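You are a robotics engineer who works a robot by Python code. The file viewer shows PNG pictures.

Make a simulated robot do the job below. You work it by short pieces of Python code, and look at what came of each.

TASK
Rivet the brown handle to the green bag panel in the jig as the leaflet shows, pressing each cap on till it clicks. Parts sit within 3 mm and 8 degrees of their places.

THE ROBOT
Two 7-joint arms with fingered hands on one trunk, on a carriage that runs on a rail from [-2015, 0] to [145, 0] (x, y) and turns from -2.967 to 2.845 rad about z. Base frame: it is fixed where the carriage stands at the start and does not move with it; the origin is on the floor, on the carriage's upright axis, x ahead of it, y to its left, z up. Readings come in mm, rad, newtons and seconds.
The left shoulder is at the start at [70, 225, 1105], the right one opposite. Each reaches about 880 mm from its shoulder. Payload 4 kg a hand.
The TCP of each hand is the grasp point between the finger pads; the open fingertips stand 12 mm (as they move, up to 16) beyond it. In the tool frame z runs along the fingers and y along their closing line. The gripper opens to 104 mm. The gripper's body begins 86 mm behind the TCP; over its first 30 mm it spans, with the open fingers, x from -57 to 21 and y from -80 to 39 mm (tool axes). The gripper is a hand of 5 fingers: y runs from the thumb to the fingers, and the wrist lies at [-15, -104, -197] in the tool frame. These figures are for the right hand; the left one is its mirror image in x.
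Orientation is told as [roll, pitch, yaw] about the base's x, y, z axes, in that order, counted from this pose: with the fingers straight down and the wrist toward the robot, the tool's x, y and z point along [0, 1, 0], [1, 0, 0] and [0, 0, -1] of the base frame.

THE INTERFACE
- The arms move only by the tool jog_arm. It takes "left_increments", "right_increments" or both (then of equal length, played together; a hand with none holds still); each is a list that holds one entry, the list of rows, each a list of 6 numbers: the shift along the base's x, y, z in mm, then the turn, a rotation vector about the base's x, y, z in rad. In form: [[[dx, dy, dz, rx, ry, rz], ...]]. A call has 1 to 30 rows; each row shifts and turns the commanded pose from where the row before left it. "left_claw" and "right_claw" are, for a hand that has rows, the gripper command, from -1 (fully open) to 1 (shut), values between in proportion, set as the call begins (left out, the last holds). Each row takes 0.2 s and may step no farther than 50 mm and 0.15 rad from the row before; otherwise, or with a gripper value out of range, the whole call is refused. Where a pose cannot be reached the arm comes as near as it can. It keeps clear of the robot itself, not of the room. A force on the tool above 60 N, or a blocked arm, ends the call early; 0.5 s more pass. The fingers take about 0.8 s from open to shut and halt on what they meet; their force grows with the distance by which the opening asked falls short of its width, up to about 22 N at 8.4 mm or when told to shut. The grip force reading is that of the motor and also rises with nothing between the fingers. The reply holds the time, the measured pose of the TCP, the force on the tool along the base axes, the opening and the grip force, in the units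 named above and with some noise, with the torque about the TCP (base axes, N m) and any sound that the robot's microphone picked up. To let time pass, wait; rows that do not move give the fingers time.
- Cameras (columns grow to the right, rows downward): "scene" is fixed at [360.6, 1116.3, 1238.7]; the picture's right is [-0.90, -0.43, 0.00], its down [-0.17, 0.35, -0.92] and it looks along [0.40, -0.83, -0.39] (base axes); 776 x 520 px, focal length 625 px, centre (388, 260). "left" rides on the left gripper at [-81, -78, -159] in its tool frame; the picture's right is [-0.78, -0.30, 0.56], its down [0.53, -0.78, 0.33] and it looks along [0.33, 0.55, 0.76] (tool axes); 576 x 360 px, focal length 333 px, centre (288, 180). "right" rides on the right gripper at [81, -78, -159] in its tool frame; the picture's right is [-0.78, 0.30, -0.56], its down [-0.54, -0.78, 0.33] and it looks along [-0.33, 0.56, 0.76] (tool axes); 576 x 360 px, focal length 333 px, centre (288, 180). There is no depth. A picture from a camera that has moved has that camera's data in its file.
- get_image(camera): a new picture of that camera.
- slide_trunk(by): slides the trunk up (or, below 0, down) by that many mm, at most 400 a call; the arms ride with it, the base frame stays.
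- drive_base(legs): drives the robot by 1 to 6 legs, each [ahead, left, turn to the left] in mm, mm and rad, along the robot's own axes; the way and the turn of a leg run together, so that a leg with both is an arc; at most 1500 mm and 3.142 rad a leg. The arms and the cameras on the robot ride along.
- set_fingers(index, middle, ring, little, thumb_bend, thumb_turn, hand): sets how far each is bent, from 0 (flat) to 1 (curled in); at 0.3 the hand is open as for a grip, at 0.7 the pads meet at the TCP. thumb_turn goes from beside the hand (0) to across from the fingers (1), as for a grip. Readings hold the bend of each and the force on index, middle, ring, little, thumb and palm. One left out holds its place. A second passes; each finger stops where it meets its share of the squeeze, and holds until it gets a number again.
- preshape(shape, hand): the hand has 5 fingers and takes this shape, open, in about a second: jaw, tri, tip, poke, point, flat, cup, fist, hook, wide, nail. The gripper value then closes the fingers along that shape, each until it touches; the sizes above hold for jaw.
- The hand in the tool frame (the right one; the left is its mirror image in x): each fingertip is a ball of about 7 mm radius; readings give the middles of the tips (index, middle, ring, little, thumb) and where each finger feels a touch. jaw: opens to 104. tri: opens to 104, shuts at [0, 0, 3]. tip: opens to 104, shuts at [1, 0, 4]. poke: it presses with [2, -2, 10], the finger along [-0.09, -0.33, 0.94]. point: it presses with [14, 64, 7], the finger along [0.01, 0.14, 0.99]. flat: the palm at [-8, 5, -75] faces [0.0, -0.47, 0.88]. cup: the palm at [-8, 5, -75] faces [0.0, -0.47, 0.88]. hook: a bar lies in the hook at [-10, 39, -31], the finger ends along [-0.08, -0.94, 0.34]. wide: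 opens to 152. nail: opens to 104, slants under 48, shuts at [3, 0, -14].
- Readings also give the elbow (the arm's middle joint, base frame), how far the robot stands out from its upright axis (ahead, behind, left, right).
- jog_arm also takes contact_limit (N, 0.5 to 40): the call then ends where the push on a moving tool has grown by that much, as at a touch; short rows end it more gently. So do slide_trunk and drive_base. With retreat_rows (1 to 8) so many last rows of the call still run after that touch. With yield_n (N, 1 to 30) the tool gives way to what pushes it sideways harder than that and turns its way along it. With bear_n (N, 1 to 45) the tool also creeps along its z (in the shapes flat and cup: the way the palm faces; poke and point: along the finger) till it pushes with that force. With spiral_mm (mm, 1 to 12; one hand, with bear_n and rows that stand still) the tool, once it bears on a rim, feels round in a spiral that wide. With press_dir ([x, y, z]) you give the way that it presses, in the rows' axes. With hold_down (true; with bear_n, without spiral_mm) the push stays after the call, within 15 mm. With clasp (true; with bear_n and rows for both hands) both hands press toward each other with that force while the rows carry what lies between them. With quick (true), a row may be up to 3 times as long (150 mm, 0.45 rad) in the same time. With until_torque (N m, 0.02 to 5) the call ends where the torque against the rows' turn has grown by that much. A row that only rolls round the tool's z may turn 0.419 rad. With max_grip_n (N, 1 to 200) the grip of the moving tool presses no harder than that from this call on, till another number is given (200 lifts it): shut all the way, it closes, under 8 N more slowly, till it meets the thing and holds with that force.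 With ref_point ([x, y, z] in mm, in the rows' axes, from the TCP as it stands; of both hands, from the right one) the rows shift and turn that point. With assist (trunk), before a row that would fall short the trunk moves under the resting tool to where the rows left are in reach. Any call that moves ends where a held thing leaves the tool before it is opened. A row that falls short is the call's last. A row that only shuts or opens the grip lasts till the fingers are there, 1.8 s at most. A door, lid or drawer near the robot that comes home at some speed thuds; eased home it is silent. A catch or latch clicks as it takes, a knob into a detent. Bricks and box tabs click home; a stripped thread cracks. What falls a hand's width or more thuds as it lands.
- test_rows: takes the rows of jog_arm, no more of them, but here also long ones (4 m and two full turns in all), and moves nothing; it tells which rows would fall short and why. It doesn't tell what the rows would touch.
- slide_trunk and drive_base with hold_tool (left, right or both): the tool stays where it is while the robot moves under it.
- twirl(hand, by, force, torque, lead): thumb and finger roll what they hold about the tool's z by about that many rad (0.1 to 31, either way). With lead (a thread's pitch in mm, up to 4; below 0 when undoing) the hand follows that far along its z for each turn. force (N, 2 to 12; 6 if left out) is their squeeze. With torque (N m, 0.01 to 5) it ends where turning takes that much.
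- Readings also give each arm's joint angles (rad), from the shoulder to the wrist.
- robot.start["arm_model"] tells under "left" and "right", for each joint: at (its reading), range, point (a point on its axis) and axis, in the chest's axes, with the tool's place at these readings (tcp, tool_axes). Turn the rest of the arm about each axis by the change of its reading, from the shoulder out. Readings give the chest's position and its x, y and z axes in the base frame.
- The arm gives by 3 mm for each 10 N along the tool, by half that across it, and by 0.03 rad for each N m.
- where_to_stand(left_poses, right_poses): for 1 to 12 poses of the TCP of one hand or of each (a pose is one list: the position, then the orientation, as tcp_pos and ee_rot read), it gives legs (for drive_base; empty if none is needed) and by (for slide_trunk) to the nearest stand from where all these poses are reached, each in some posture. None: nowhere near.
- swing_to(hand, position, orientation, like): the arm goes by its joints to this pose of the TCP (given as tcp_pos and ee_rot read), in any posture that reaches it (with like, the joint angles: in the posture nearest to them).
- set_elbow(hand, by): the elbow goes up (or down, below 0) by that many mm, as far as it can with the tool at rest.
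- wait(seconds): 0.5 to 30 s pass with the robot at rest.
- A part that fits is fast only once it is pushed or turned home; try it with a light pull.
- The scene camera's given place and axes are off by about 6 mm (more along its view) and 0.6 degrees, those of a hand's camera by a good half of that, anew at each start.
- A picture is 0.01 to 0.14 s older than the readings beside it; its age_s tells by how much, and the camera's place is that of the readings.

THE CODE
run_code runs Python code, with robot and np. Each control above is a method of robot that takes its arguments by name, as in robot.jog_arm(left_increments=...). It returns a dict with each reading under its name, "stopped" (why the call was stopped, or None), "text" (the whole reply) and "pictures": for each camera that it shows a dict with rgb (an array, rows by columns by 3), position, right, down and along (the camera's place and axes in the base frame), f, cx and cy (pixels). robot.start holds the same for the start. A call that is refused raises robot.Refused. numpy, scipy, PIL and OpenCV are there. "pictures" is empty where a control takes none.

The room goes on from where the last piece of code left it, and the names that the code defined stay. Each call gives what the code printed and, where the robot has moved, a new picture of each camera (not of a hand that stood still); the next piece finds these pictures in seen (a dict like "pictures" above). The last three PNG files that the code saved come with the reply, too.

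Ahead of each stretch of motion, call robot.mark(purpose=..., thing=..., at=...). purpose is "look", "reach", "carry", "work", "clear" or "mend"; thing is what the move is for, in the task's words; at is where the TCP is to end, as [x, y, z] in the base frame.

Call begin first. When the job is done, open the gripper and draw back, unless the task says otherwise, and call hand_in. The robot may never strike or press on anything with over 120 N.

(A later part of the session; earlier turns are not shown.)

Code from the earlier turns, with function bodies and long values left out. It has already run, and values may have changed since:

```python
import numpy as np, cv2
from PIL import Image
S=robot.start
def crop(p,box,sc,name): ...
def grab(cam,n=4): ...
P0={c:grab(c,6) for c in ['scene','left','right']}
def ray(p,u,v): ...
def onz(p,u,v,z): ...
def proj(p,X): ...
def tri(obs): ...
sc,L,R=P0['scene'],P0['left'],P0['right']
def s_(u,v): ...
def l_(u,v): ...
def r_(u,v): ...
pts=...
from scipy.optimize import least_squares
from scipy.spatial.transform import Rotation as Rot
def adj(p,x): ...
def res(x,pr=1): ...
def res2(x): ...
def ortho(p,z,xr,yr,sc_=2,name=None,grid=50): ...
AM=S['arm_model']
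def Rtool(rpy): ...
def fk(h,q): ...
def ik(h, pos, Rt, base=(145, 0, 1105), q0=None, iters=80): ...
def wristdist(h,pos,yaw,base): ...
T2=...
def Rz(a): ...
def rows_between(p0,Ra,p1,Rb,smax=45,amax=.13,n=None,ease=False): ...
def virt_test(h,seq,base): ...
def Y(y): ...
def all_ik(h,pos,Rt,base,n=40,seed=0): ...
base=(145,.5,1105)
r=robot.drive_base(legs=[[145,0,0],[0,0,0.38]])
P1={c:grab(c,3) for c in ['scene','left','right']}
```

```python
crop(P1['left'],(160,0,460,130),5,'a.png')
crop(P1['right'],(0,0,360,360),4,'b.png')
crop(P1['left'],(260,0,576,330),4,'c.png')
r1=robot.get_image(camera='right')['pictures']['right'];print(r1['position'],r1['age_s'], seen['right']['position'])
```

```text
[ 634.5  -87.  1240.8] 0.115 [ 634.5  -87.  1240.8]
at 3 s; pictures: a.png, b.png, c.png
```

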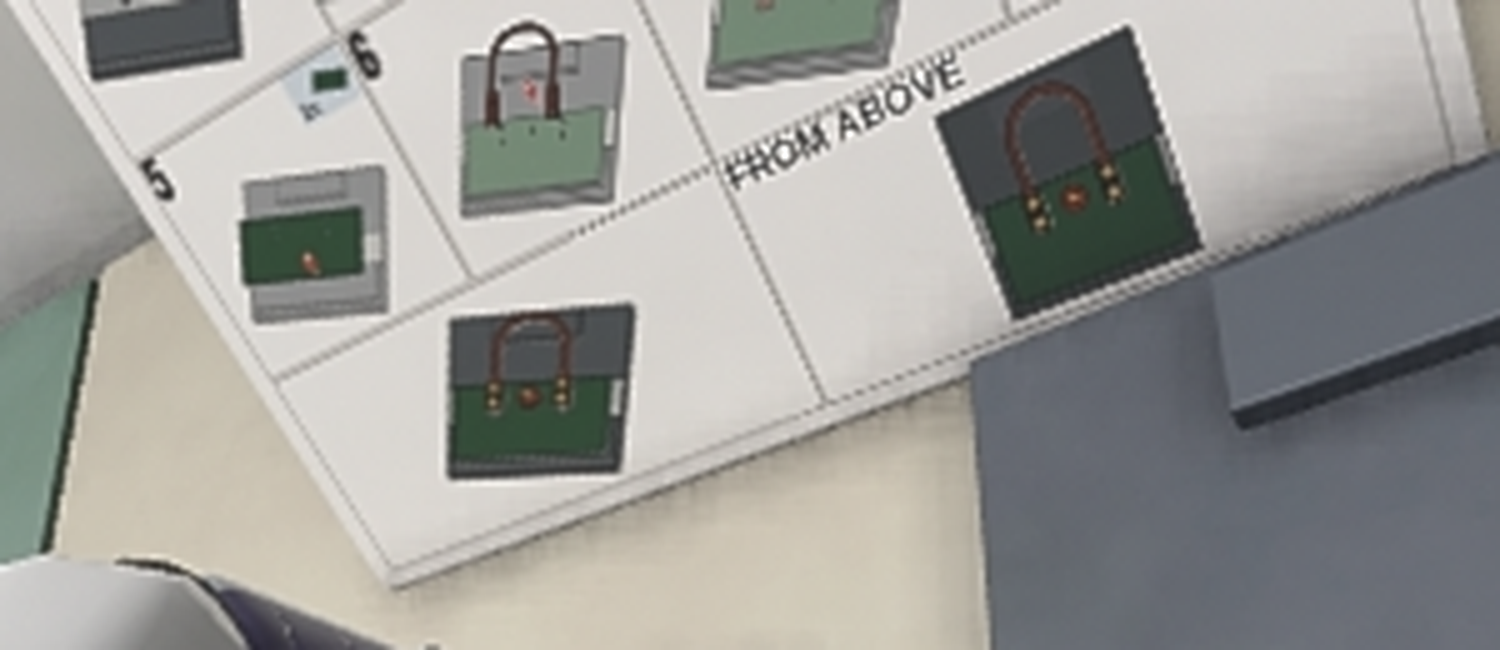

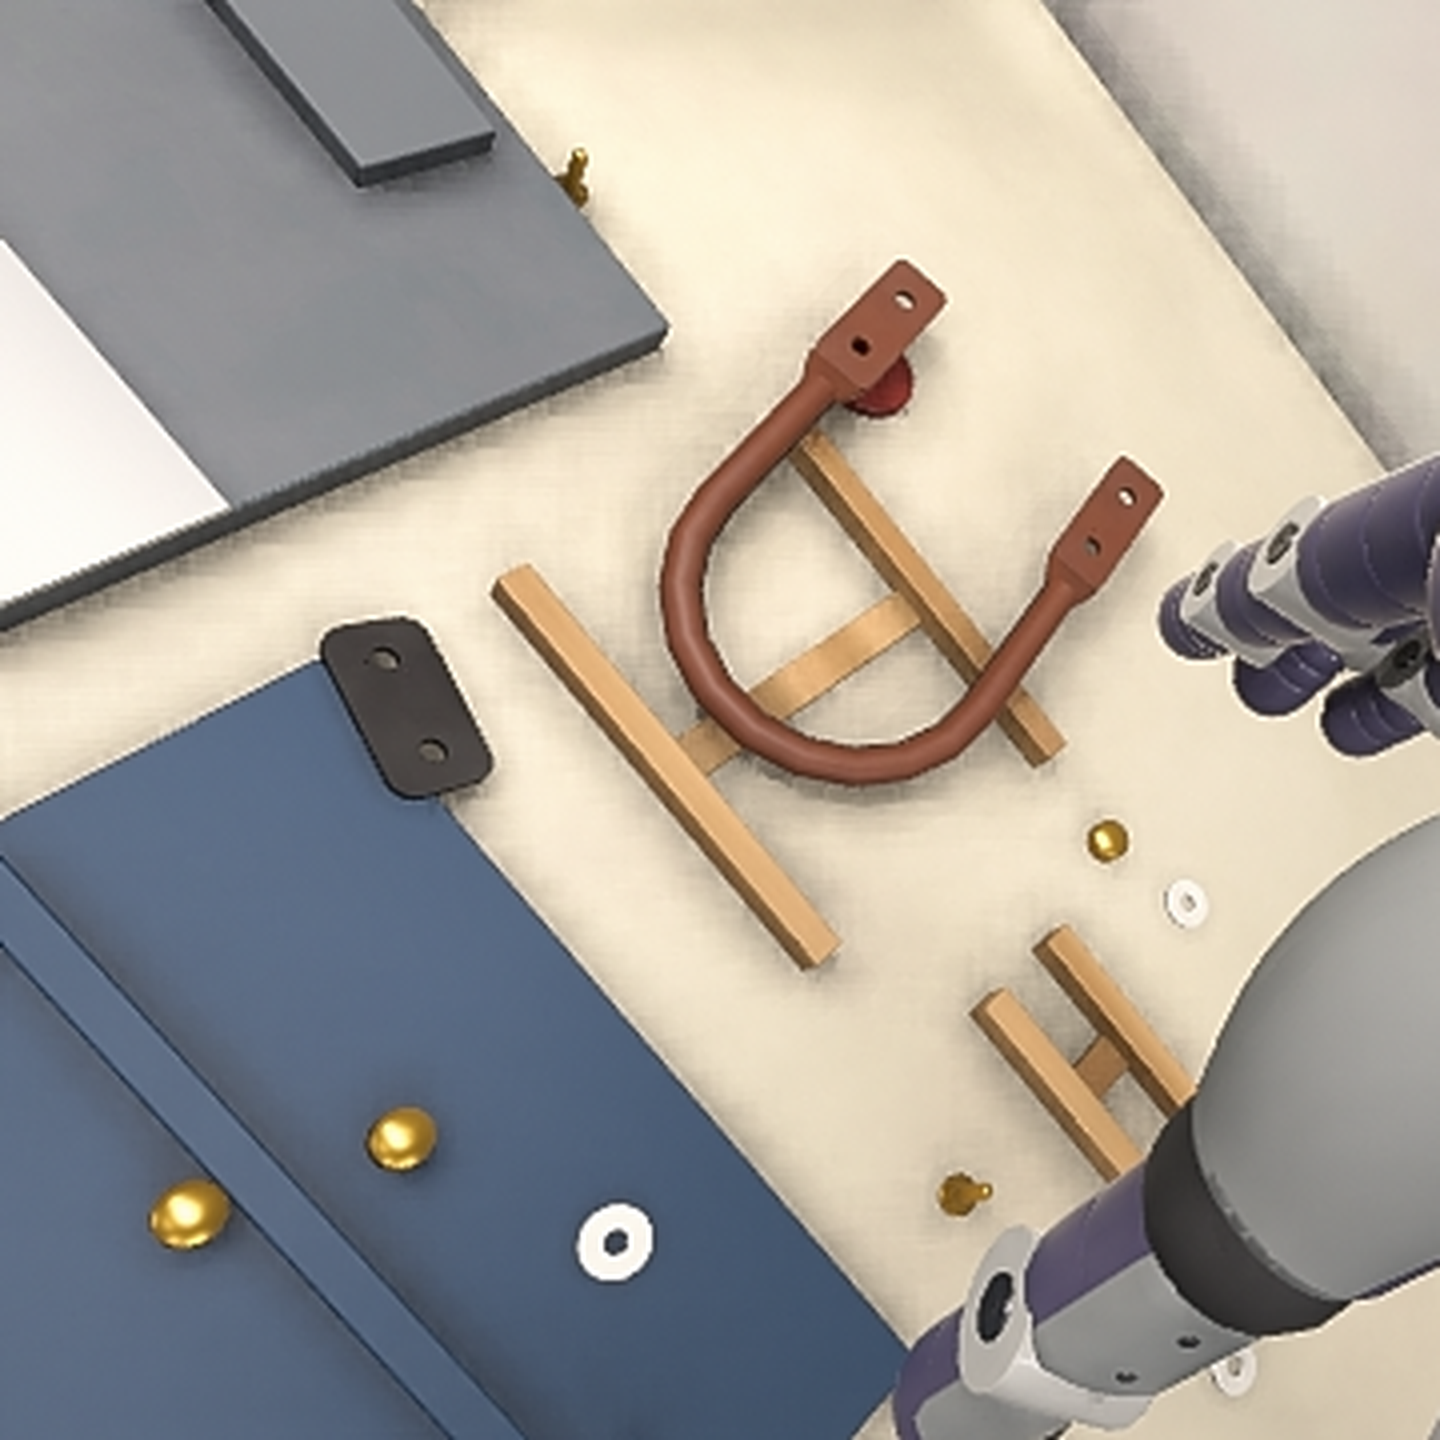

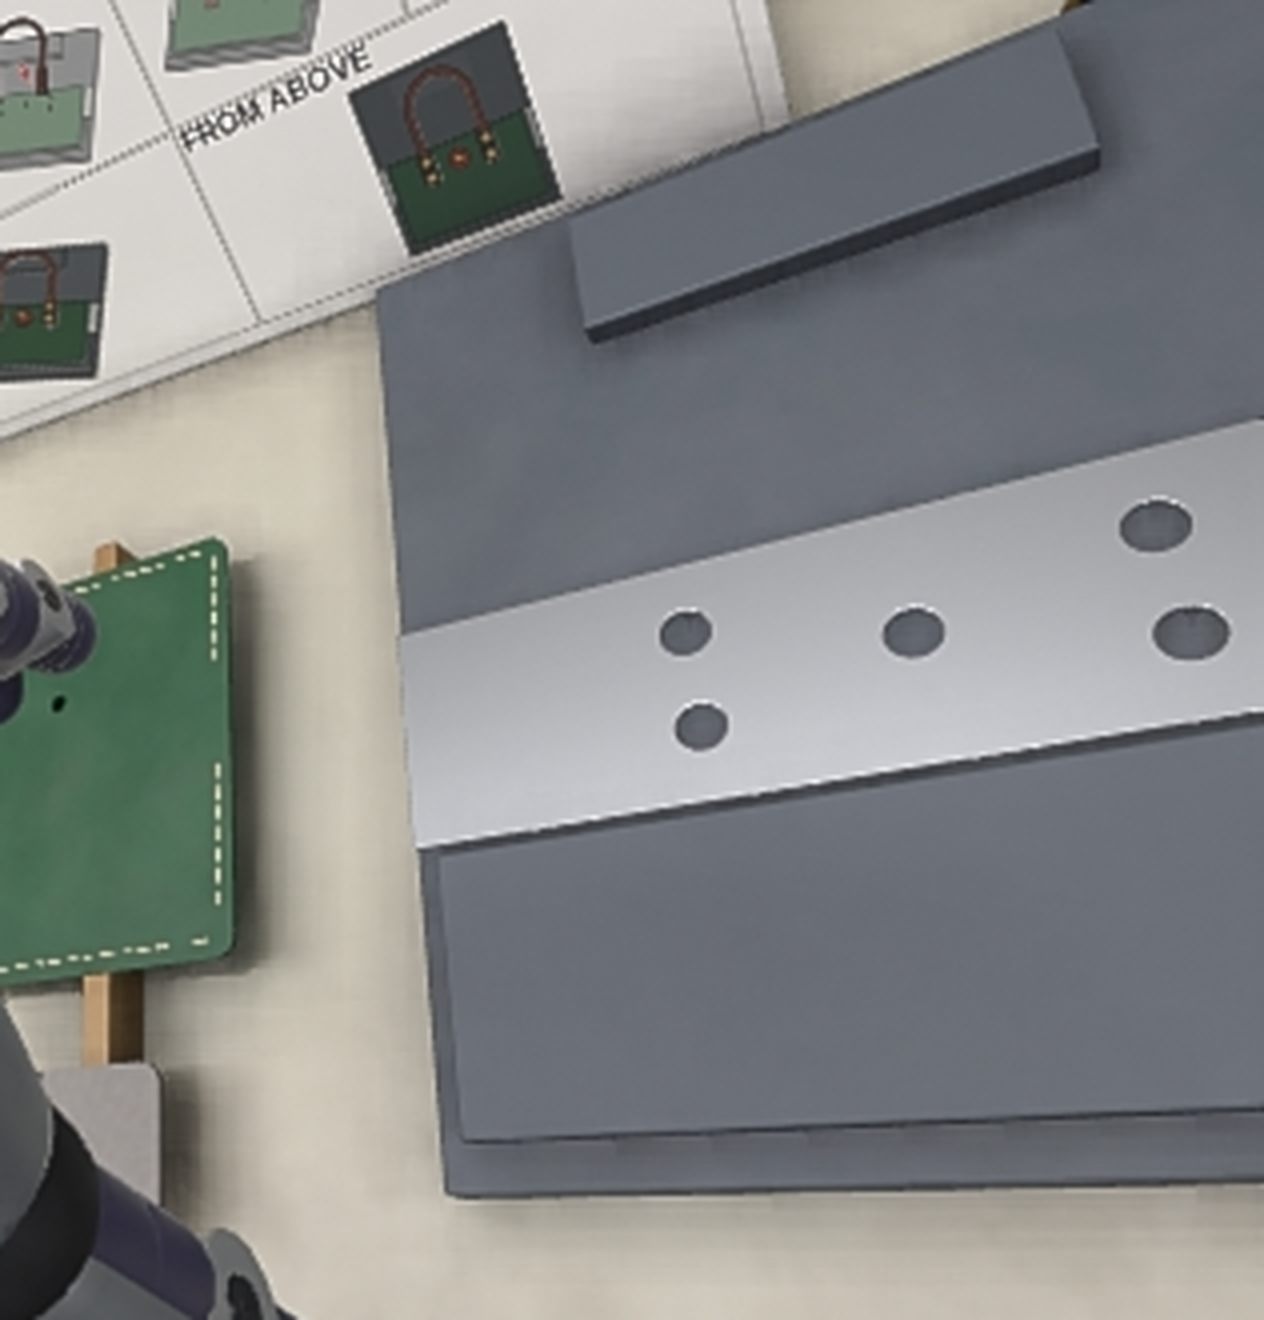

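```python
from scipy.ndimage import map_coordinates, gaussian_filter
VIEWS={}; OBS={}   # OBS[(view,point)]=(u,v,sigma)
def addview(n,cam,p): VIEWS[n]=(cam,p)
addview('s0','scene',P0['scene']);addview('l0','left',P0['left']);addview('r0','right',P0['right'])
addview('l1','left',P1['left']);addview('r1','right',P1['right'])
ren={'hole far right':'hFR','hole near right':'hNR','hole mid':'hM','hole far left':'hFL','hole near left':'hNL','washer mat':'W1','washer2':'W2','washer3':'W3','washer4':'W4',
'mat corner near left':'mNL','mat corner near right':'mNR','mat corner far right':'mFR','table corner':'tN','table far corner':'tF','jig corner near right':'jNR','jig corner far right':'jFR'}
for k,o in pts.items():
    if k in ren:
        for p,u,v in o:
            vn={id(sc):'s0',id(L):'l0',id(R):'r0'}[id(p)]; OBS[(vn,ren[k])]=(u,v,.4)
def ob(v,k,u,w,x0=0,y0=0,s=4,sig=.35): OBS[(v,k)]=(x0+u/s,y0+w/s,sig)
for k,(u,v) in {'W1':(616,1242),'W4':(1187,902),'jFR':(668,326),'hdL1':(904,300),'hdL2':(861,346),'bFR':(494,134),'bNR':(360,167),'tab1a':(385,658),'tab1b':(433,751)}.items(): ob('r1',k,u,v)
for k,(u,v) in {'hdL1':(457,48),'hdL2':(499,74),'bFR':(341,341),'bNR':(376,408),'tab1a':(774,368),'tab1b':(863,321),'sNR':(868,876),'stFR':(642,462)}.items(): ob('l0',k,u,v,216,0)
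ob('r1','stFR',231,506)
for k,(u,v) in {'hFR':(1156,525),'hNR':(1191,632),'hM':(914,632),'hFL':(685,632),'hNL':(702,726),'bFR':(1059,31),'bNR':(1099,146),'bNL':(586,328),'jFL':(377,289),'jNL':(446,1192),'sNL':(463,1139)}.items(): ob('l1',k,u,v,260,0)
for k,(u,v) in {'bFR':(187,333),'bNR':(302,339),'bNL':(137,459),'jNL':(750,712),'sNL':(717,666),'sNR':(919,377),'hdL1':(133,234),'hdL2':(193,241)}.items():
    if k!='bFR': ob('s0',k,u,v,290,160,sig=.5)
ob('s0','jFL',541,14,130,290,sig=.5)
MOUNT={c:np.zeros(6) for c in ['scene','left','right']}; PT={}; VN={}
def corr(cam,p,m=None,n=None):
    m=MOUNT[cam] if m is None else m
    A=np.stack([p['right'],p['down'],p['along']],1)
    U,_,Vt=np.linalg.svd(A);A=U@Vt
    pos=p['position']+A@m[:3]; A=A@Rot.from_rotvec(m[3:]).as_matrix()
    if n is not None: pos=pos+n[:3]; A=Rot.from_rotvec(n[3:]).as_matrix()@A
    q=dict(p); q.update(position=pos,right=A[:,0],down=A[:,1],along=A[:,2]); return q
def V(n):
    cam,p=VIEWS[n]; return corr(cam,p,None,VN.get(n))
LEVEL=[['tN','tF'],['hFR','hNR','hM','hFL','hNL','stFR'],['mNL','mNR','mFR'],['jNR','jFR','jFL','jNL'],['W2','W3','W4'],['bFR','bNR','bNL'],['sNL','sNR']]
EXTRA=[]
def bundle(verbose=True):
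    from scipy.sparse import lil_matrix
    pn=sorted({k for v,k in OBS}); vn=[v for v in VIEWS if VIEWS[v][0]!='scene' and any(a==v for a,b in OBS)]
    for k in pn:
        if k not in PT:
            o=[(V(v),*OBS[(v,kk)][:2]) for v,kk in OBS if kk==k]
            PT[k]=tri(o)[0] if len(o)>1 else onz(*o[0],815)
    cn=['scene','left','right']
    x0=np.concatenate([MOUNT[c] for c in cn]+[VN.get(v,np.zeros(6)) for v in vn]+[PT[k] for k in pn])
    o1=18+6*len(vn); byv={}
    for (v,k),o in OBS.items(): byv.setdefault(v,[]).append((pn.index(k),*o))
    byv={v:np.array(a) for v,a in byv.items()}
    def f(x):
        X=x[o1:].reshape(-1,3); r=[]
        for v,a in byv.items():
            cam,p=VIEWS[v]; i=cn.index(cam)
            q=corr(cam,p,x[6*i:6*i+6],x[18+6*vn.index(v):24+6*vn.index(v)] if v in vn else None)
            r.append(((proj(q,X[a[:,0].astype(int)])-a[:,1:3])/a[:,3:4]).ravel())
        r.append(x[:18]/np.array([5,5,8,.01,.01,.01]+[2.5,2.5,4,.005,.005,.005]*2))
        r.append(x[18:o1]/np.tile([.4,.4,.4,.0012,.0012,.0012],len(vn)))
        D={k:X[i] for i,k in enumerate(pn)}
        for g in LEVEL:
            z=np.array([D[k][2] for k in g if k in D]); r.append((z-z.mean())/.3)
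        for e in EXTRA: r.append(np.atleast_1d(e(D)))
        r.append((X[:,2]-815)/200)
        return np.concatenate(r)
    s=least_squares(f,x0,x_scale=np.r_[np.tile([1,1,1,.003,.003,.003],3+len(vn)),np.ones(3*len(pn))],loss='soft_l1',f_scale=2,max_nfev=25)
    x=s.x
    for i,c in enumerate(cn): MOUNT[c]=x[6*i:6*i+6]
    for i,v in enumerate(vn): VN[v]=x[18+6*i:24+6*i]
    for i,k in enumerate(pn): PT[k]=x[o1+3*i:o1+3*i+3]
    if verbose:
        C=np.linalg.pinv(s.jac.T@s.jac); sd=np.sqrt(np.diag(C))
        for i,c in enumerate(cn): print(c,MOUNT[c].round(4),'sd',sd[6*i:6*i+6].round(4))
        for (v,k),o in OBS.items():
            e=proj(V(v),PT[k])-o[:2]
            if np.abs(e).max()>2.2*o[2]: print('  resid',v,k,e.round(2))
        print('; '.join('%s %s'%(k,PT[k].round(1)) for k in pn))
np.set_printoptions(suppress=True,linewidth=160)
bundle()
```

```text
scene [ 0.8526 -3.0352  0.814   0.0104  0.0038  0.0184] sd [2.9319 3.1676 4.3435 0.0017 0.0027 0.0018]
left [-0.7198  1.4681 -2.3112 -0.0042 -0.0047 -0.003 ] sd [1.8969 1.8582 2.4129 0.003  0.003  0.0027]
right [ 0.7544  1.7659  4.1039 -0.0013  0.0034 -0.003 ] sd [2.1466 2.0211 2.7617 0.0032 0.0035 0.0027]
  resid s0 jNR [1.44 0.23]
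  resid l0 bNR [-0.83  0.67]
W1 [ 717.3 -155.6  811.6]; W2 [ 723.  -309.6  801.8]; W3 [ 845.8 -347.7  801.8]; W4 [ 958.8 -217.5  801.8]; bFR [907.9 156.3 829.4]; bNL [860.3 306.1 829.5]; bNR [860.4 156.7 829.7]; hFL [739.6 291.5 821.9]; hFR [740.  170.9 822. ]; hM [723.7 231.  822. ]; hNL [707.6 291.2 822. ]; hNR [707.8 171.  822.1]; hdL1 [1015.4   46.7  827. ]; hdL2 [984.5  38.6 824.6]; jFL [923.5 386.  817.1]; jFR [924.   77.7 816.8]; jNL [573.8 385.9 816.9]; jNR [573.3  75.8 816.9]; mFR [ 761.3 -248.6  806.3]; mNL [569.9  29.8 806.2]; mNR [ 570.9 -248.6  806.3]; sNL [588.4 375.8 826.4]; sNR [589.1  87.3 826.5]; stFR [764.5  77.  821.9]; tF [1249.5 -441.3  796.9]; tN [ 527.2 -441.4  797. ]; tab1a [773.9  21.9 809.9]; tab1b [766.   -9.6 813.4]
at 3 s; pictures: none, as the robot has not moved
```

```python
base=(145,.379,1105)
for el in [[0.3,1.3,-0.4,1.8,1.2,-0.9,0.2],[0.5,1.2,-0.7,1.8,1.3,-1.0,0.3]]:
    q,e,er=ik('right',(806,-225,885),Y(.5),base,el); t,Rm,ps,ax=fk('right',q); print(q.round(2),e,(Rz(base[1])@ps[3]+[145,0,1105]).round())
LAST={}
def upd(r):
    global LAST
    if 'right_tcp_pos' in r or 'left_tcp_pos' in r: LAST.update({k:v for k,v in r.items() if k not in('pictures',)})
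    return r
def brief(r,h='right'):
    if r.get('stopped'): print('STOPPED:',r['stopped'])
    print('t',r['time_s'],h,'pos',r[h+'_tcp_pos'],'rot',r[h+'_ee_rot'],'F',r[h+'_force'],'T',r[h+'_torque'],'w',r[h+'_width'],'ff',r[h+'_finger forces'])
    known=('time_s','left_','right_','trunk travel','robot x','stands out','chest ')
    for ln in r['text'].split('\n'):
        if not ln.startswith(known) or 'touch' in ln or 'mean' in ln: print('   >',ln)
r=upd(robot.preshape(shape='tip',hand='right')); print(r['right_fingertips'],r['right_bend'],r['right_width'])
r=upd(robot.swing_to(hand='right',position=[806,-225,885],orientation=[0,0,.5],like=[float(a) for a in q]))
print(r['text'])
```

```text
[ 0.43  1.36 -0.34  1.8   1.28 -1.07  0.2 ] 0.0008831765911154914 [ 462. -472. 1042.]
[ 0.6   1.42 -0.57  1.8   1.32 -1.    0.22] 0.001518846368659063 [ 462. -476. 1064.]
[[-0.2, 57.3, 1.6], [-8.8, -3.8, -43.2], [-25.2, -7.9, -50.4], [-37.8, -9.8, -57.0], [0.1, -59.0, 1.4]] [0.31, 0.9, 0.92, 0.93, 0.3, 0.97] 98.0
time_s: 6.0
left_tcp_pos: [592.3, 332.0, 1075.1]
left_ee_rot: [0.001, 0.0, 0.381]
left_force: [-0.4, 0.9, -1.1]
left_torque: [0.01, 0.03, 0.02]
left_width: 103.7
left_grasp_force: 0.0
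left_shape: jaw
left_bend: [0.3, 0.3, 0.3, 0.3, 0.3, 0.97]
left_finger forces: [0.0, 0.0, 0.0, 0.1, 0.0, 0.0]
left_fingertips: [[-5.7, 57.8, 2.6], [11.2, 59.0, 4.5], [28.4, 59.8, -0.3], [44.1, 56.7, -19.1], [0.1, -59.0, 2.1]]
left_joint angles: [1.524, 0.646, -0.963, 1.936, 1.101, -1.873, 1.051]
left_elbow: [320.2, 517.3, 1100.4]
right_tcp_pos: [804.7, -225.6, 885.0]
right_ee_rot: [0.003, 0.0, 0.504]
right_force: [0.3, 0.5, -0.4]
right_torque: [0.03, -0.03, -0.03]
right_width: 98.0
right_grasp_force: 0.1
right_shape: tip
right_bend: [0.31, 0.93, 0.95, 0.96, 0.3, 0.97]
right_finger forces: [0.0, 0.0, 0.0, 0.0, 0.0, 0.0]
right_fingertips: [[-0.2, 57.3, 1.6], [-8.8, -4.4, -46.7], [-24.0, -7.8, -55.0], [-36.3, -7.5, -62.2], [0.0, -59.3, 2.1]]
right_joint angles: [0.607, 1.424, -0.569, 1.801, 1.335, -1.007, 0.218]
right_elbow: [464.7, -473.7, 1063.5]
trunk travel left (down, up): [-600.0, 340.0]
robot x, y, heading: [144.2, 2.6, 0.377]
stands out: [615.0, 2258.0, 998.0, 625.0]
chest position: [145.9, -0.4, 1102.1]
chest axes: [[0.9289, 0.3702, 0.0003], [-0.3702, 0.9289, 0.0001], [-0.0003, -0.0002, 1.0]]
at 6 s; pictures: scene, right
```

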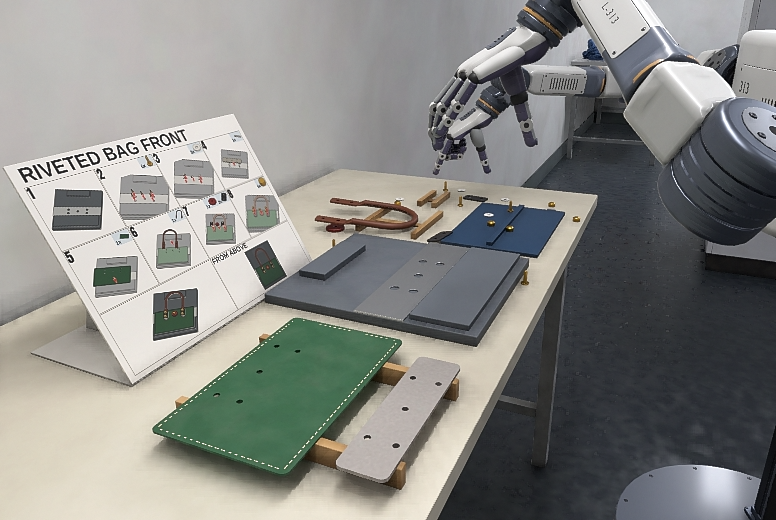

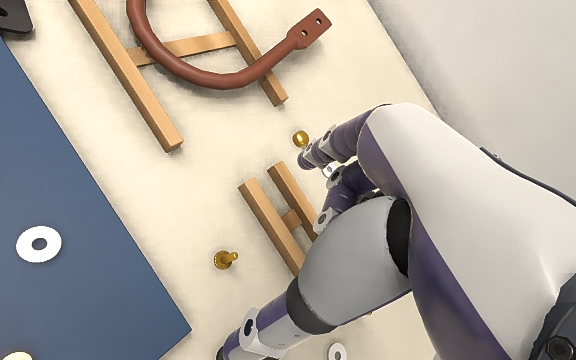

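```python
addview('r2','right',grab('right',3))
def zoom(p,X,half=30,s=10,name=None,marks=()):
    c=proj(p,X) if len(X)==3 else np.array(X); x0=int(c[0]-half);y0=int(c[1]-half)
    im=np.array(Image.fromarray(p['rgb']).crop((x0,y0,x0+2*half,y0+2*half)).resize((2*half*s,2*half*s),Image.BICUBIC))
    for m in marks:
        m=np.atleast_2d(m); uv=proj(p,m) if m.shape[1]==3 else m
        for a in uv: cv2.circle(im,(int(round((a[0]-x0)*s)),int(round((a[1]-y0)*s))),1,(255,0,0) ,-1)
    cv2.putText(im,'%d,%d x%d'%(x0,y0,s),(3,14),0,.5,(255,0,255),1)
    if name: Image.fromarray(im).save(name)
    return im
def circ(c,r,n=40):
    a=np.linspace(0,2*np.pi,n,endpoint=False); return np.array(c)+r*np.stack([np.cos(a),np.sin(a),0*a],1)
def tile(ims,name,cols=3):
    h=max(i.shape[0] for i in ims);w=max(i.shape[1] for i in ims); rows=(len(ims)+cols-1)//cols; cols=min(cols,len(ims))
    o=np.zeros((rows*h,cols*w,3),np.uint8)
    for k,i in enumerate(ims): o[k//cols*h:k//cols*h+i.shape[0],k%cols*w:k%cols*w+i.shape[1]]=i
    Image.fromarray(o).save(name)
p=V('r2')
tile([zoom(p,(225,260),25,14),zoom(p,PT['W1'],30,11,marks=[circ(PT['W1'],10)])],'a.png')
crop(p,(0,0,360,200),4,'b.png')
def cur(h): return np.array(LAST[h+'_tcp_pos'],float),Rtool(LAST[h+'_ee_rot'])
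def test(h,seq):
    p,Rc=cur(h); rows=[]
    for pos,Rt in seq:
        rows+=rows_between(p,Rc,np.array(pos,float),Rt,n=1); p,Rc=np.array(pos,float),Rt
    return robot.test_rows(**{h+'_increments':[rows]})['text'].split('\n')[0]
print(test('right',[((806,-224,815),Y(.5)),((806,-224,900),Y(.5)),((741,292,900),Y(.7)),((741,292,835),Y(.7)),((741,292,900),Y(.7)),((882,-334,900),Y(.3)),((882,-334,815),Y(.3)),((882,-334,900),Y(.3)),((708,292,900),Y(.7)),((708,292,830),Y(.7))]))
print(test('right',[((741,292,900),Y(.7)),((935,140,900),Y(.6)),((935,140,815),Y(.6)),((565,152,900),Y(1.2)),((565,152,815),Y(1.2))]))
```

```text
every row is in reach
every row is in reach
at 9 s; pictures: scene, a.png, b.png
```

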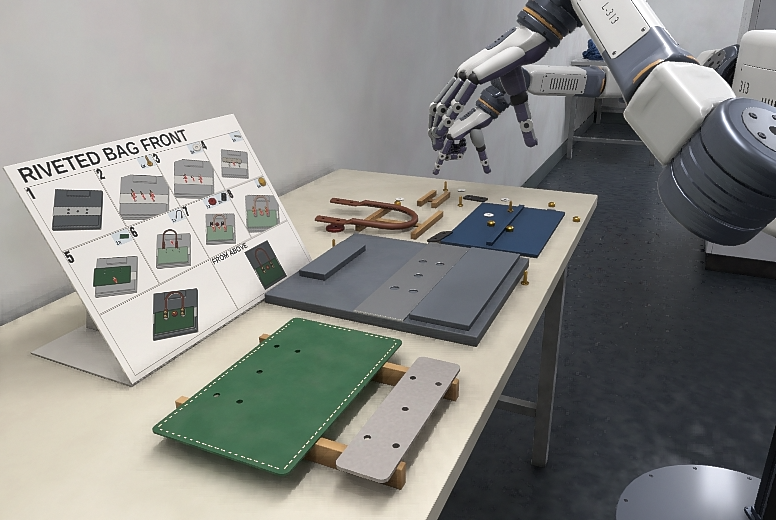

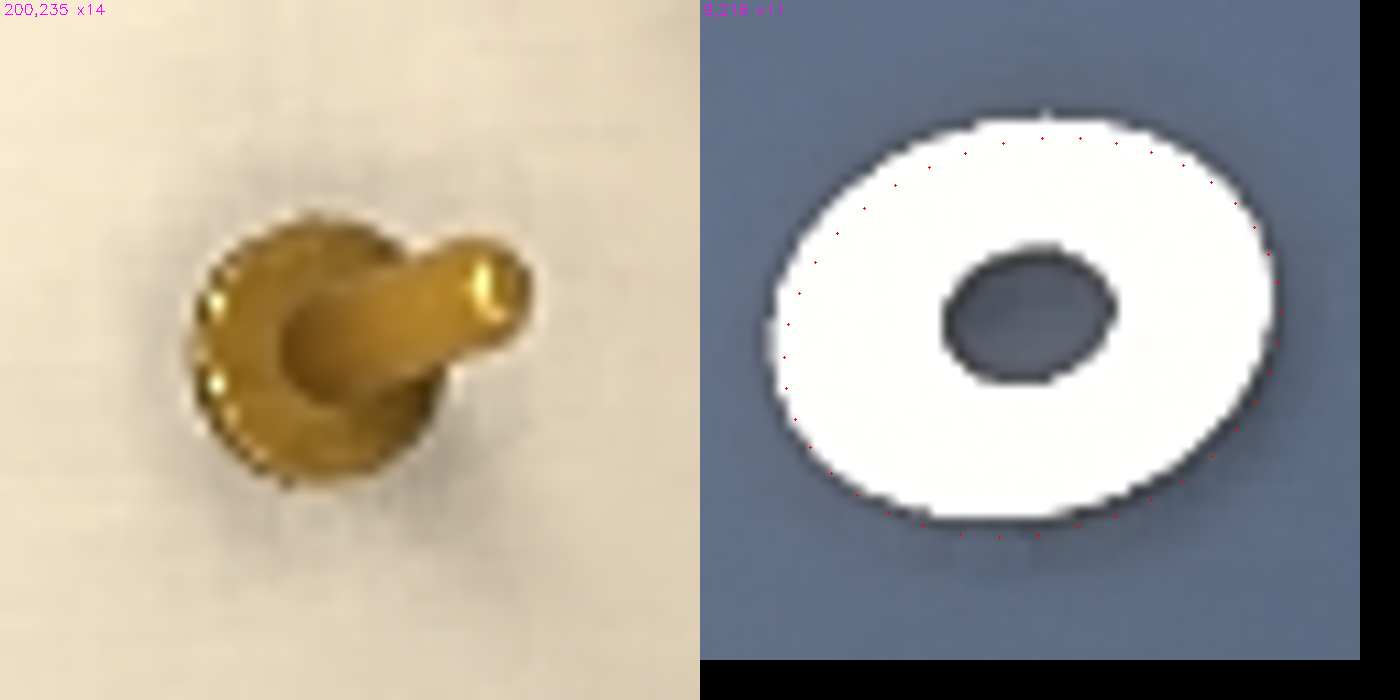

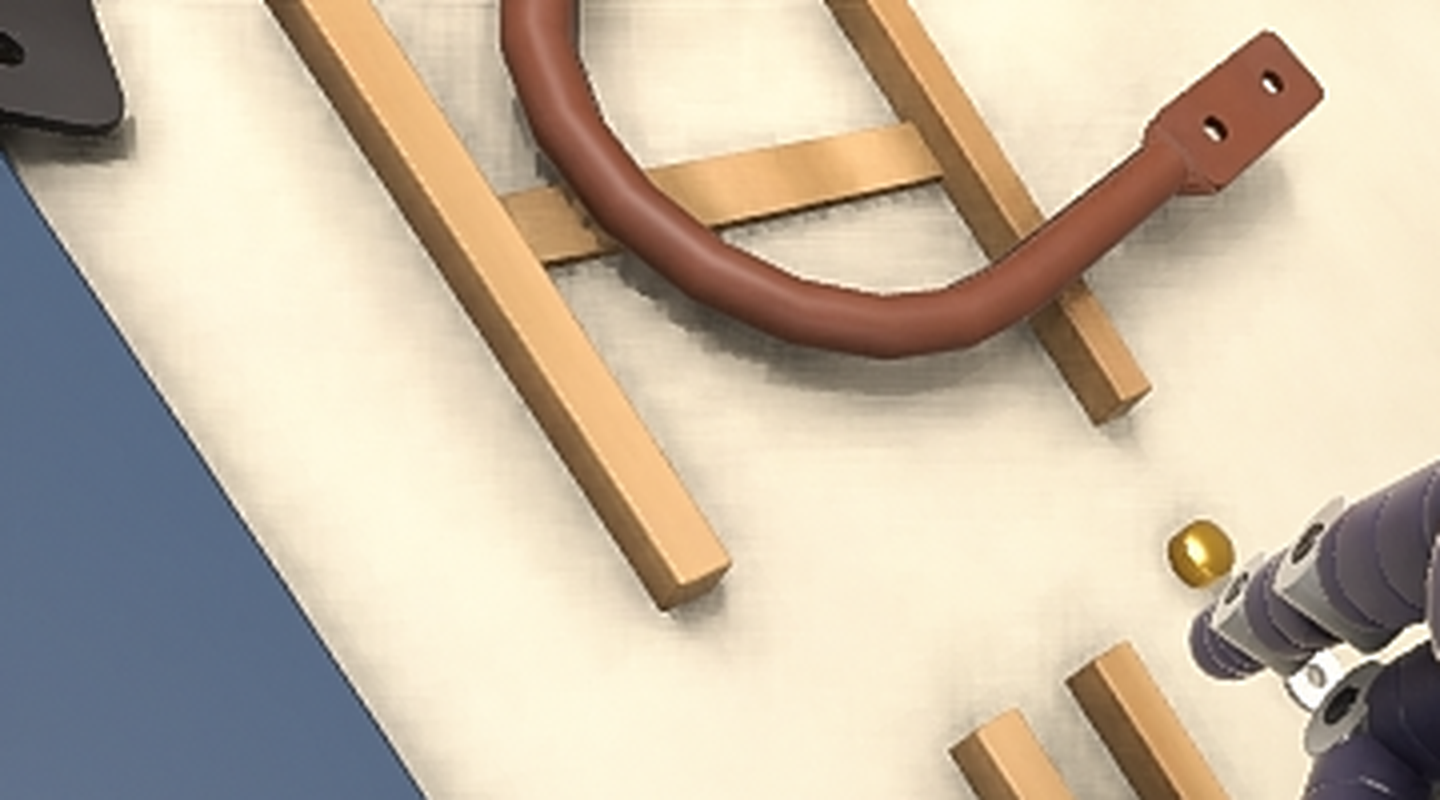

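```python
from scipy.spatial import ConvexHull
def outline(uv,step=0.8):
    h=uv[ConvexHull(uv).vertices]; h2=np.vstack([h,h[:1]]); d=np.diff(h2,axis=0); l=np.linalg.norm(d,axis=1); s=np.r_[0,np.cumsum(l)]
    t=np.arange(0,s[-1],step); i=np.clip(np.searchsorted(s,t,side='right')-1,0,len(l)-1)
    q=h[i]+d[i]*((t-s[i])/l[i])[:,None]; n=np.stack([d[i,1],-d[i,0]],1)/l[i][:,None]
    return q,n,h
def samp(img,q):
    return np.stack([map_coordinates(img[...,c],[q[...,1]-.5,q[...,0]-.5],order=3,mode='nearest',prefilter=False) for c in range(img.shape[2])],-1)
def feat(p,kind):
    a=p['rgb'].astype(float)
    if kind=='rgb': return a
    if kind=='gold': return (200*(a[...,0]-a[...,2])/(a[...,0]+a[...,2]+30))[...,None]
    if kind=='blue': return a[...,2:3]
    if kind=='gray': return a.mean(2,keepdims=True)
    if kind=='red': return (a[...,0]-a[...,1])[...,None]
def edgefit(views,model,x0,sig,kind='rgb',pol=0,rng=(3,2,1.5,1.5),thr=6,keep=None,union=True,show=True,half=25,zs=9):
    # model(x)-> list of 3D point sets (convex parts); pol: sign of the change going outward (per part or one)
    x=np.array(x0,float); x0=x.copy(); sig=np.array(sig,float); F=[feat(p,kind) for p in views]
    for R_ in rng:
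        data=[]
        for vi,(p,f) in enumerate(zip(views,F)):
            parts=[proj(p,m) for m in model(x)]; ol=[outline(u) for u in parts]
            for j,(q,n,h) in enumerate(ol):
                ok=(q[:,0]>3)&(q[:,1]>3)&(q[:,0]<f.shape[1]-3)&(q[:,1]<f.shape[0]-3)
                if union:
                    for k,(_,_,h2) in enumerate(ol):
                        if k!=j: ok&=np.array([cv2.pointPolygonTest(h2.astype(np.float32),(float(a),float(b)),True)<-1 for a,b in q])
                if keep is not None: ok&=keep(vi,j,q,n)
                q,n=q[ok],n[ok]
                if not len(q): continue
                ts=np.arange(-R_,R_+.01,.1); Q=q[:,None]+n[:,None]*ts[None,:,None]
                g=(samp(f,Q+n[:,None]*.4)-samp(f,Q-n[:,None]*.4))/.8
                pj=pol[j] if isinstance(pol,(list,tuple)) else pol
                g=np.linalg.norm(g,axis=-1) if pj==0 else pj*g.mean(-1)
                i=g.argmax(1); ok=(g.max(1)>thr)&(i>0)&(i<len(ts)-1)
                if ok.any(): data.append((vi,j,(q+n*ts[i][:,None])[ok],n[ok]))
        def f_(x):
            M=model(x); r=[((e*n).sum(1)-(n@proj(views[vi],M[j]).T).max(1))/.3 for vi,j,e,n in data]
            return np.concatenate(r+[(x-x0)/sig])
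        x=least_squares(f_,x,loss='cauchy',f_scale=1.2,x_scale=np.minimum(sig,1)).x
    r=f_(x)[:-len(x)]*.3
    ims=[]
    if show:
        for vi,p in enumerate(views):
            M=model(x); im=zoom(p,np.vstack(M).mean(0),half,zs,marks=[outline(proj(p,m),1.5)[0] for m in M]); ims.append(im)
    return x,(round(float(np.median(np.abs(r))),2) if len(r) else None,len(r)),ims
def revol(prof,c,tilt=(0,0),n=36):
    Rm=Rot.from_rotvec([tilt[0],tilt[1],0]).as_matrix()
    return np.vstack([circ((0,0,z),r,n) for r,z in prof])@Rm.T+np.array(c)
def post_parts(c,tilt=(0,0),rb=7,hb=3,rs=2.5,H=24):
    return [revol([(rb-.6,0),(rb,.6),(rb,hb-.6),(rb-.6,hb)],c,tilt),revol([(rs,hb),(rs,H-1.5),(rs-.5,H-.5),(rs-1.3,H)],c,tilt)]
ob('r2','hdR1',1272,83);ob('r2','hdR2',1215,128);ob('r1','hdR1',1126,497);ob('r1','hdR2',1093,546)
ob('r2','W4',1316,677,sig=.5); ob('r2','W1',1030-700,315,8,216,11,sig=.3)
ob('r2','rl1',731,567);ob('r1','rl1',841,947);ob('r0','rl1',568,72)
ob('r2','rl2',1151,390);ob('r1','rl2',1066,745)
ob('r2','rl3',1128,641);ob('r1','rl3',1063,926);ob('r0','rl3',776,68)
ob('r2','rl4',1016,708);ob('r1','rl4',1001,988);ob('r0','rl4',735,113)
ob('r2','mFR',191.5,329,s=1,sig=.6)
bundle()
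x,q_,ims=edgefit([V('r0'),V('r1'),V('r2')],lambda x:post_parts(x[:3],(0,0),*x[3:]),[805,-225,800,7,3,2.5,24],[5,5,3,1,.7,1,4],'blue',1,rng=(4,3,2,1.5),half=22,zs=10)
print(x,q_); tile(ims,'a.png')
```

```text
scene [ 1.965  -4.6142  3.443   0.0107  0.0047  0.0181] sd [2.8045 3.0603 3.5752 0.0017 0.0025 0.0018]
left [-1.0876  2.0165 -3.349  -0.0048 -0.005  -0.0026] sd [1.8331 1.8147 2.3254 0.003  0.0029 0.0025]
right [-0.4872  2.0384  2.9716  0.0002  0.0024 -0.0026] sd [1.9427 1.9208 2.6456 0.0024 0.0027 0.0024]
  resid s0 jNR [1.42 0.25]
  resid l0 bNR [-0.83  0.7 ]
  resid r1 rl4 [ 0.79 -0.12]
W1 [ 715.1 -153.9  814.2]; W2 [ 720.5 -307.   804.7]; W3 [ 842.6 -344.7  804.6]; W4 [ 955.2 -215.3  804.6]; bFR [905.  156.6 831.8]; bNL [857.7 305.7 831.9]; bNR [857.7 157.  832.1]; hFL [737.6 291.3 824.4]; hFR [737.9 171.1 824.4]; hM [721.7 231.  824.5]; hNL [705.7 291.  824.5]; hNR [705.8 171.2 824.5]; hdL1 [1011.9   47.5  829.4]; hdL2 [981.1  39.4 827.1]; hdR1 [1042.9  -68.4  831.5]; hdR2 [1012.6  -76.2  828.4]; jFL [920.7 385.3 819.6]; jFR [921.   78.3 819.2]; jNL [572.4 385.3 819.3]; jNR [571.9  76.3 819.4]; mFR [ 758.1 -246.3  809.2]; mNL [568.4  30.6 809. ]; mNR [ 569.1 -246.4  809.1]; rl1 [ 822.6 -132.9  816.2]; rl2 [ 948.3 -132.3  815.5]; rl3 [ 896.2 -183.   816.1]; rl4 [ 860.7 -182.9  815.3]; sNL [587.  375.2 828.8]; sNR [587.6  87.7 828.9]; stFR [762.3  77.5 824.3]; tF [1243.8 -437.2  800.1]; tN [ 525.7 -437.9  800.1]; tab1a [771.7  22.7 812.2]; tab1b [763.9  -8.7 815.7]
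[ 803.17553742 -223.57671892  803.51254315    6.82046429    3.64589348    2.79760277   23.09444386] (0.11, 168)
at 9 s; pictures: a.png
```

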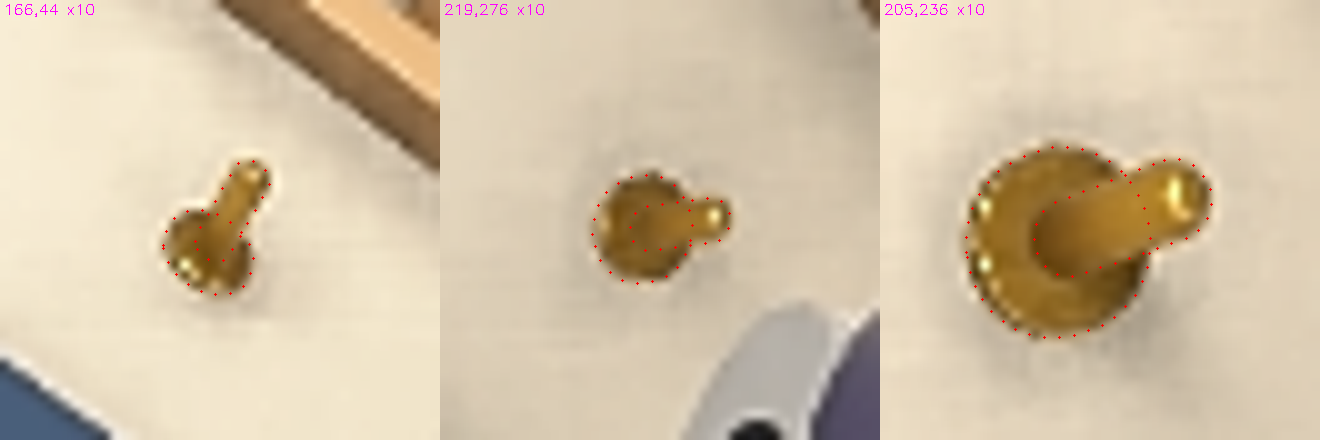

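```python
CMD={'right':(np.array([806,-225,885.]),Y(.5)),'left':cur('left')}
def path_rows(h,wps,smax=40,amax=.12,start=None):
    p,Rc=CMD[h] if start is None else start; rows=[]
    for w in wps:
        pos=np.array(w[0],float); Rt=Rc if w[1] is None else w[1]
        rows+=rows_between(p,Rc,pos,Rt,w[2] if len(w)>2 else smax,amax); p,Rc=pos,Rt
    return rows,(p,Rc)
HIST=[]
def go(h,wps,claw=None,other=None,quiet=False,pad=0,**kw):
    rows,end=path_rows(h,wps) if isinstance(wps,list) else wps
    rows=rows+[[0]*6]*pad
    args={}; ends={h:end}
    if other is not None:
        h2='left' if h=='right' else 'right'; rows2,end2=path_rows(h2,other[0]) if isinstance(other[0],list) else other[0]; n=max(len(rows),len(rows2))
        rows=rows+[[0]*6]*(n-len(rows)); rows2=rows2+[[0]*6]*(n-len(rows2)); args[h2+'_increments']=[[[float(a) for a in r] for r in rows2]]; ends[h2]=end2
        if other[1] is not None: args[h2+'_claw']=other[1]
    args[h+'_increments']=[[[float(a) for a in r] for r in rows]]
    if claw is not None: args[h+'_claw']=claw
    r=upd(robot.jog_arm(**args,**kw))
    for k in ends:
        if r.get('stopped') or 'bear_n' in kw or 'yield_n' in kw: CMD[k]=cur(k)
        else: CMD[k]=ends[k]
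        if not quiet:
            brief(r,k); m=cur(k); print('   meas-cmd',(m[0]-ends[k][0]).round(1),Rot.from_matrix(m[1]@ends[k][1].T).as_rotvec().round(3))
    HIST.append((h,ends,{k:v for k,v in r.items() if k not in('pictures','text')}))
    return r
CAMT={'right':(np.array([81,-78,-159.]),),'left':(np.array([-81,-78,-159.]),)}
def camtool(p,h):
    pos,Rt=cur(h); return (Rt.T@(p['position']-pos)).round(2),(Rt.T@np.stack([p['right'],p['down'],p['along']],1)).T.round(4).tolist()
print(camtool(P0['right'],'right') if 0 else '',camtool(VIEWS['r2'][1],'right'))
r=go('right',[((803.2,-223.6,840),Y(.5),15)],claw=0.5)
print(r['right_fingertips'],r['right_bend'])
addview('r3','right',grab('right',3)); print(camtool(VIEWS['r3'][1],'right'))
def tips(h):
    pos,Rt=cur(h); return np.array(LAST[h+'_fingertips'])@Rt.T+pos
def sph(c,r=7):
    k=np.arange(300)+.5; ph=np.arccos(1-2*k/300); th=np.pi*(1+5**.5)*k
    return np.array(c)+r*np.stack([np.cos(th)*np.sin(ph),np.sin(th)*np.sin(ph),np.cos(ph)],1)
p=V('r3'); tp=tips('right')
zoom(p,cur('right')[0],60,8,'a.png',marks=[outline(proj(p,m),2)[0] for m in post_parts(x[:3],(0,0),*x[3:])+[sph(tp[0]),sph(tp[4])]]);
```

```text
(array([  81.97,  -77.36, -158.65]), [[-0.7771, 0.2929, -0.5569], [-0.5321, -0.7784, 0.3331], [-0.3359, 0.5552, 0.7608]])
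t 12.4 right pos [802.3, -223.4, 839.4] rot [0.001, 0.002, 0.499] F [-0.8, 0.6, 0.6] T [0.01, 0.01, -0.01] w 34.4 ff [0.0, 0.0, 0.0, 0.0, 0.0, 0.0]
   > right joints allow a turn about the tool's z of: [2.793, -2.967]
   meas-cmd [-0.9  0.2 -0.6] [-0.     0.002 -0.001]
[[0.5, 21.2, 3.9], [-8.8, -4.4, -46.7], [-24.0, -7.8, -55.0], [-36.3, -7.5, -62.2], [-0.4, -27.2, 3.9]] [0.58, 0.93, 0.95, 0.96, 0.53, 1.0]
(array([  81.01,  -78.87, -157.86]), [[-0.7775, 0.2951, -0.5553], [-0.5332, -0.7777, 0.3334], [-0.3335, 0.5553, 0.7619]])
at 13 s; pictures: scene, right, a.png
```

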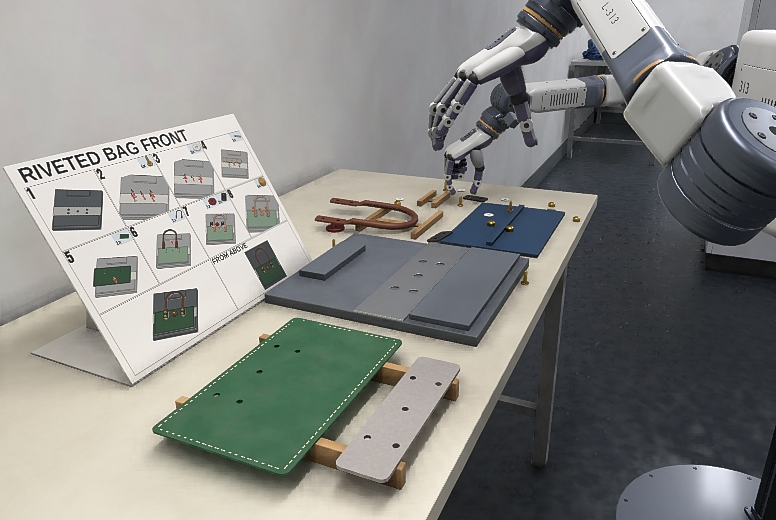

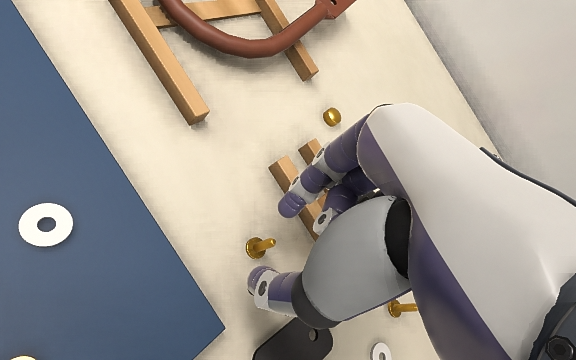

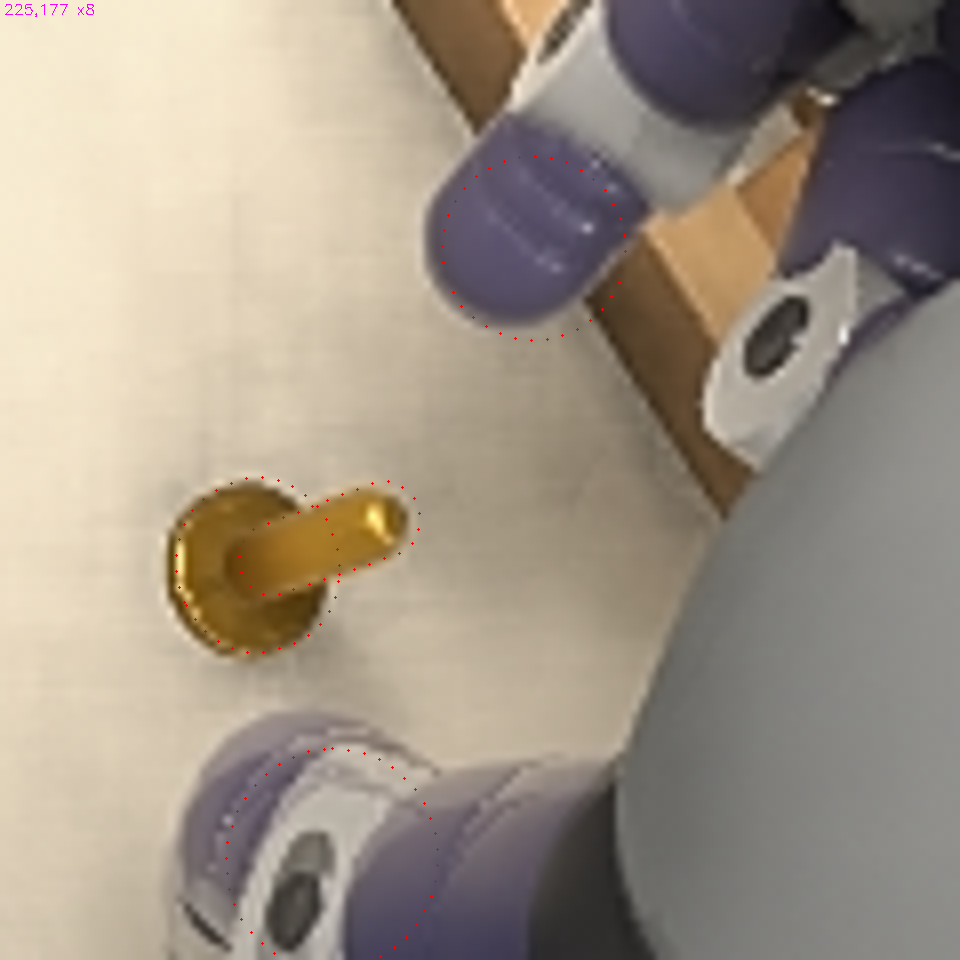

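```python
a,b=VIEWS['r2'][1],VIEWS['r3'][1]
print(b['position']-a['position'],b['right']-a['right'],b['down']-a['down'],b['along']-a['along'])
def nomcam(h,samples):
    ps=np.mean([s[0] for s in samples],0); A=np.mean([s[1] for s in samples],0); U,_,Vt=np.linalg.svd(A); return ps,U@Vt
NS={'right':[],'left':[]}
def addnom(h,p,pos,Rt): NS[h].append((Rt.T@(p['position']-np.array(pos)),Rt.T@np.stack([p['right'],p['down'],p['along']],1)))
addnom('right',P0['right'],S['right_tcp_pos'],Rtool(S['right_ee_rot'])); addnom('left',P0['left'],S['left_tcp_pos'],Rtool(S['left_ee_rot']))
addnom('right',P1['right'],[739.1,-134.3,1082.1],Rtool([-.002,.002,.378])); addnom('left',P1['left'],[592.8,334,1073.9],Rtool([.001,.002,.381]))
addnom('right',a,[804.7,-225.6,885],Rtool([.003,0,.504])); addnom('right',b,*cur('right'))
def toolcam(h,rgb=None,m=None):
    ps,A=nomcam(h,NS[h]); ps=(ps*len(NS[h])+CAMT[h][0]*3)/(len(NS[h])+3)
    return corr(h,dict(position=ps,right=A[:,0],down=A[:,1],along=A[:,2],f=333.,cx=288.,cy=180.,rgb=rgb),m)
print(nomcam('right',NS['right']))
def fit_tip(h,rgb,c,r=7,sig=2.5,dirn=None,lim=-.1):
    tc=toolcam(h,rgb); e1,e2=tc['right'],tc['down']
    d=np.array(dirn,float);d/=np.linalg.norm(d)
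    x,q,ims=edgefit([tc],lambda x:[sph(np.array(c)+e1*x[0]+e2*x[1],x[2])],[0,0,r],[sig,sig,.5],'rgb',0,rng=(4,3,2),keep=lambda vi,j,q,n:n@d>lim)
    c2=np.array(c)+e1*x[0]+e2*x[1]; return x.round(2),proj(tc,c2),q,ims[0]
o=[]
for rgb,c,d in [(b['rgb'],[0.5,21.2,3.9],(-.65,.75)),(a['rgb'],[-0.2,57.3,1.6],(-.9,.5)),(P1['right']['rgb'],[5.7,57.3,3.6],(-.9,.5))]:
    xx,uv,q,im=fit_tip('right',rgb,c,dirn=d); print(xx,uv,q); o.append(im)
tile(o,'a.png')
crop(b,(0,0,360,200),4,'b.png')
```

```text
[ -2.96666667   1.6        -46.4       ] [-0.0002     -0.00096667 -0.00063333] [-0.00333333  0.00063333  0.00236667] [-0.00183333 -0.0032     -0.0015    ]
(array([  81.88175864,  -78.6525218 , -158.38035605]), array([[-0.77642689, -0.53412648, -0.33447002],
       [ 0.29512713, -0.77710405,  0.55588603],
       [-0.55683145,  0.33289368,  0.76099969]]))
[-1.32 -1.45  6.58] [288.64678413 207.11533349] (0.09, 45)
[-1.22 -2.79  6.73] [307.51907595 160.17691524] (0.1, 43)
[-0.51 -3.96  7.  ] [300.07583134 154.60820966] (0.06, 40)
at 13 s; pictures: a.png, b.png
```

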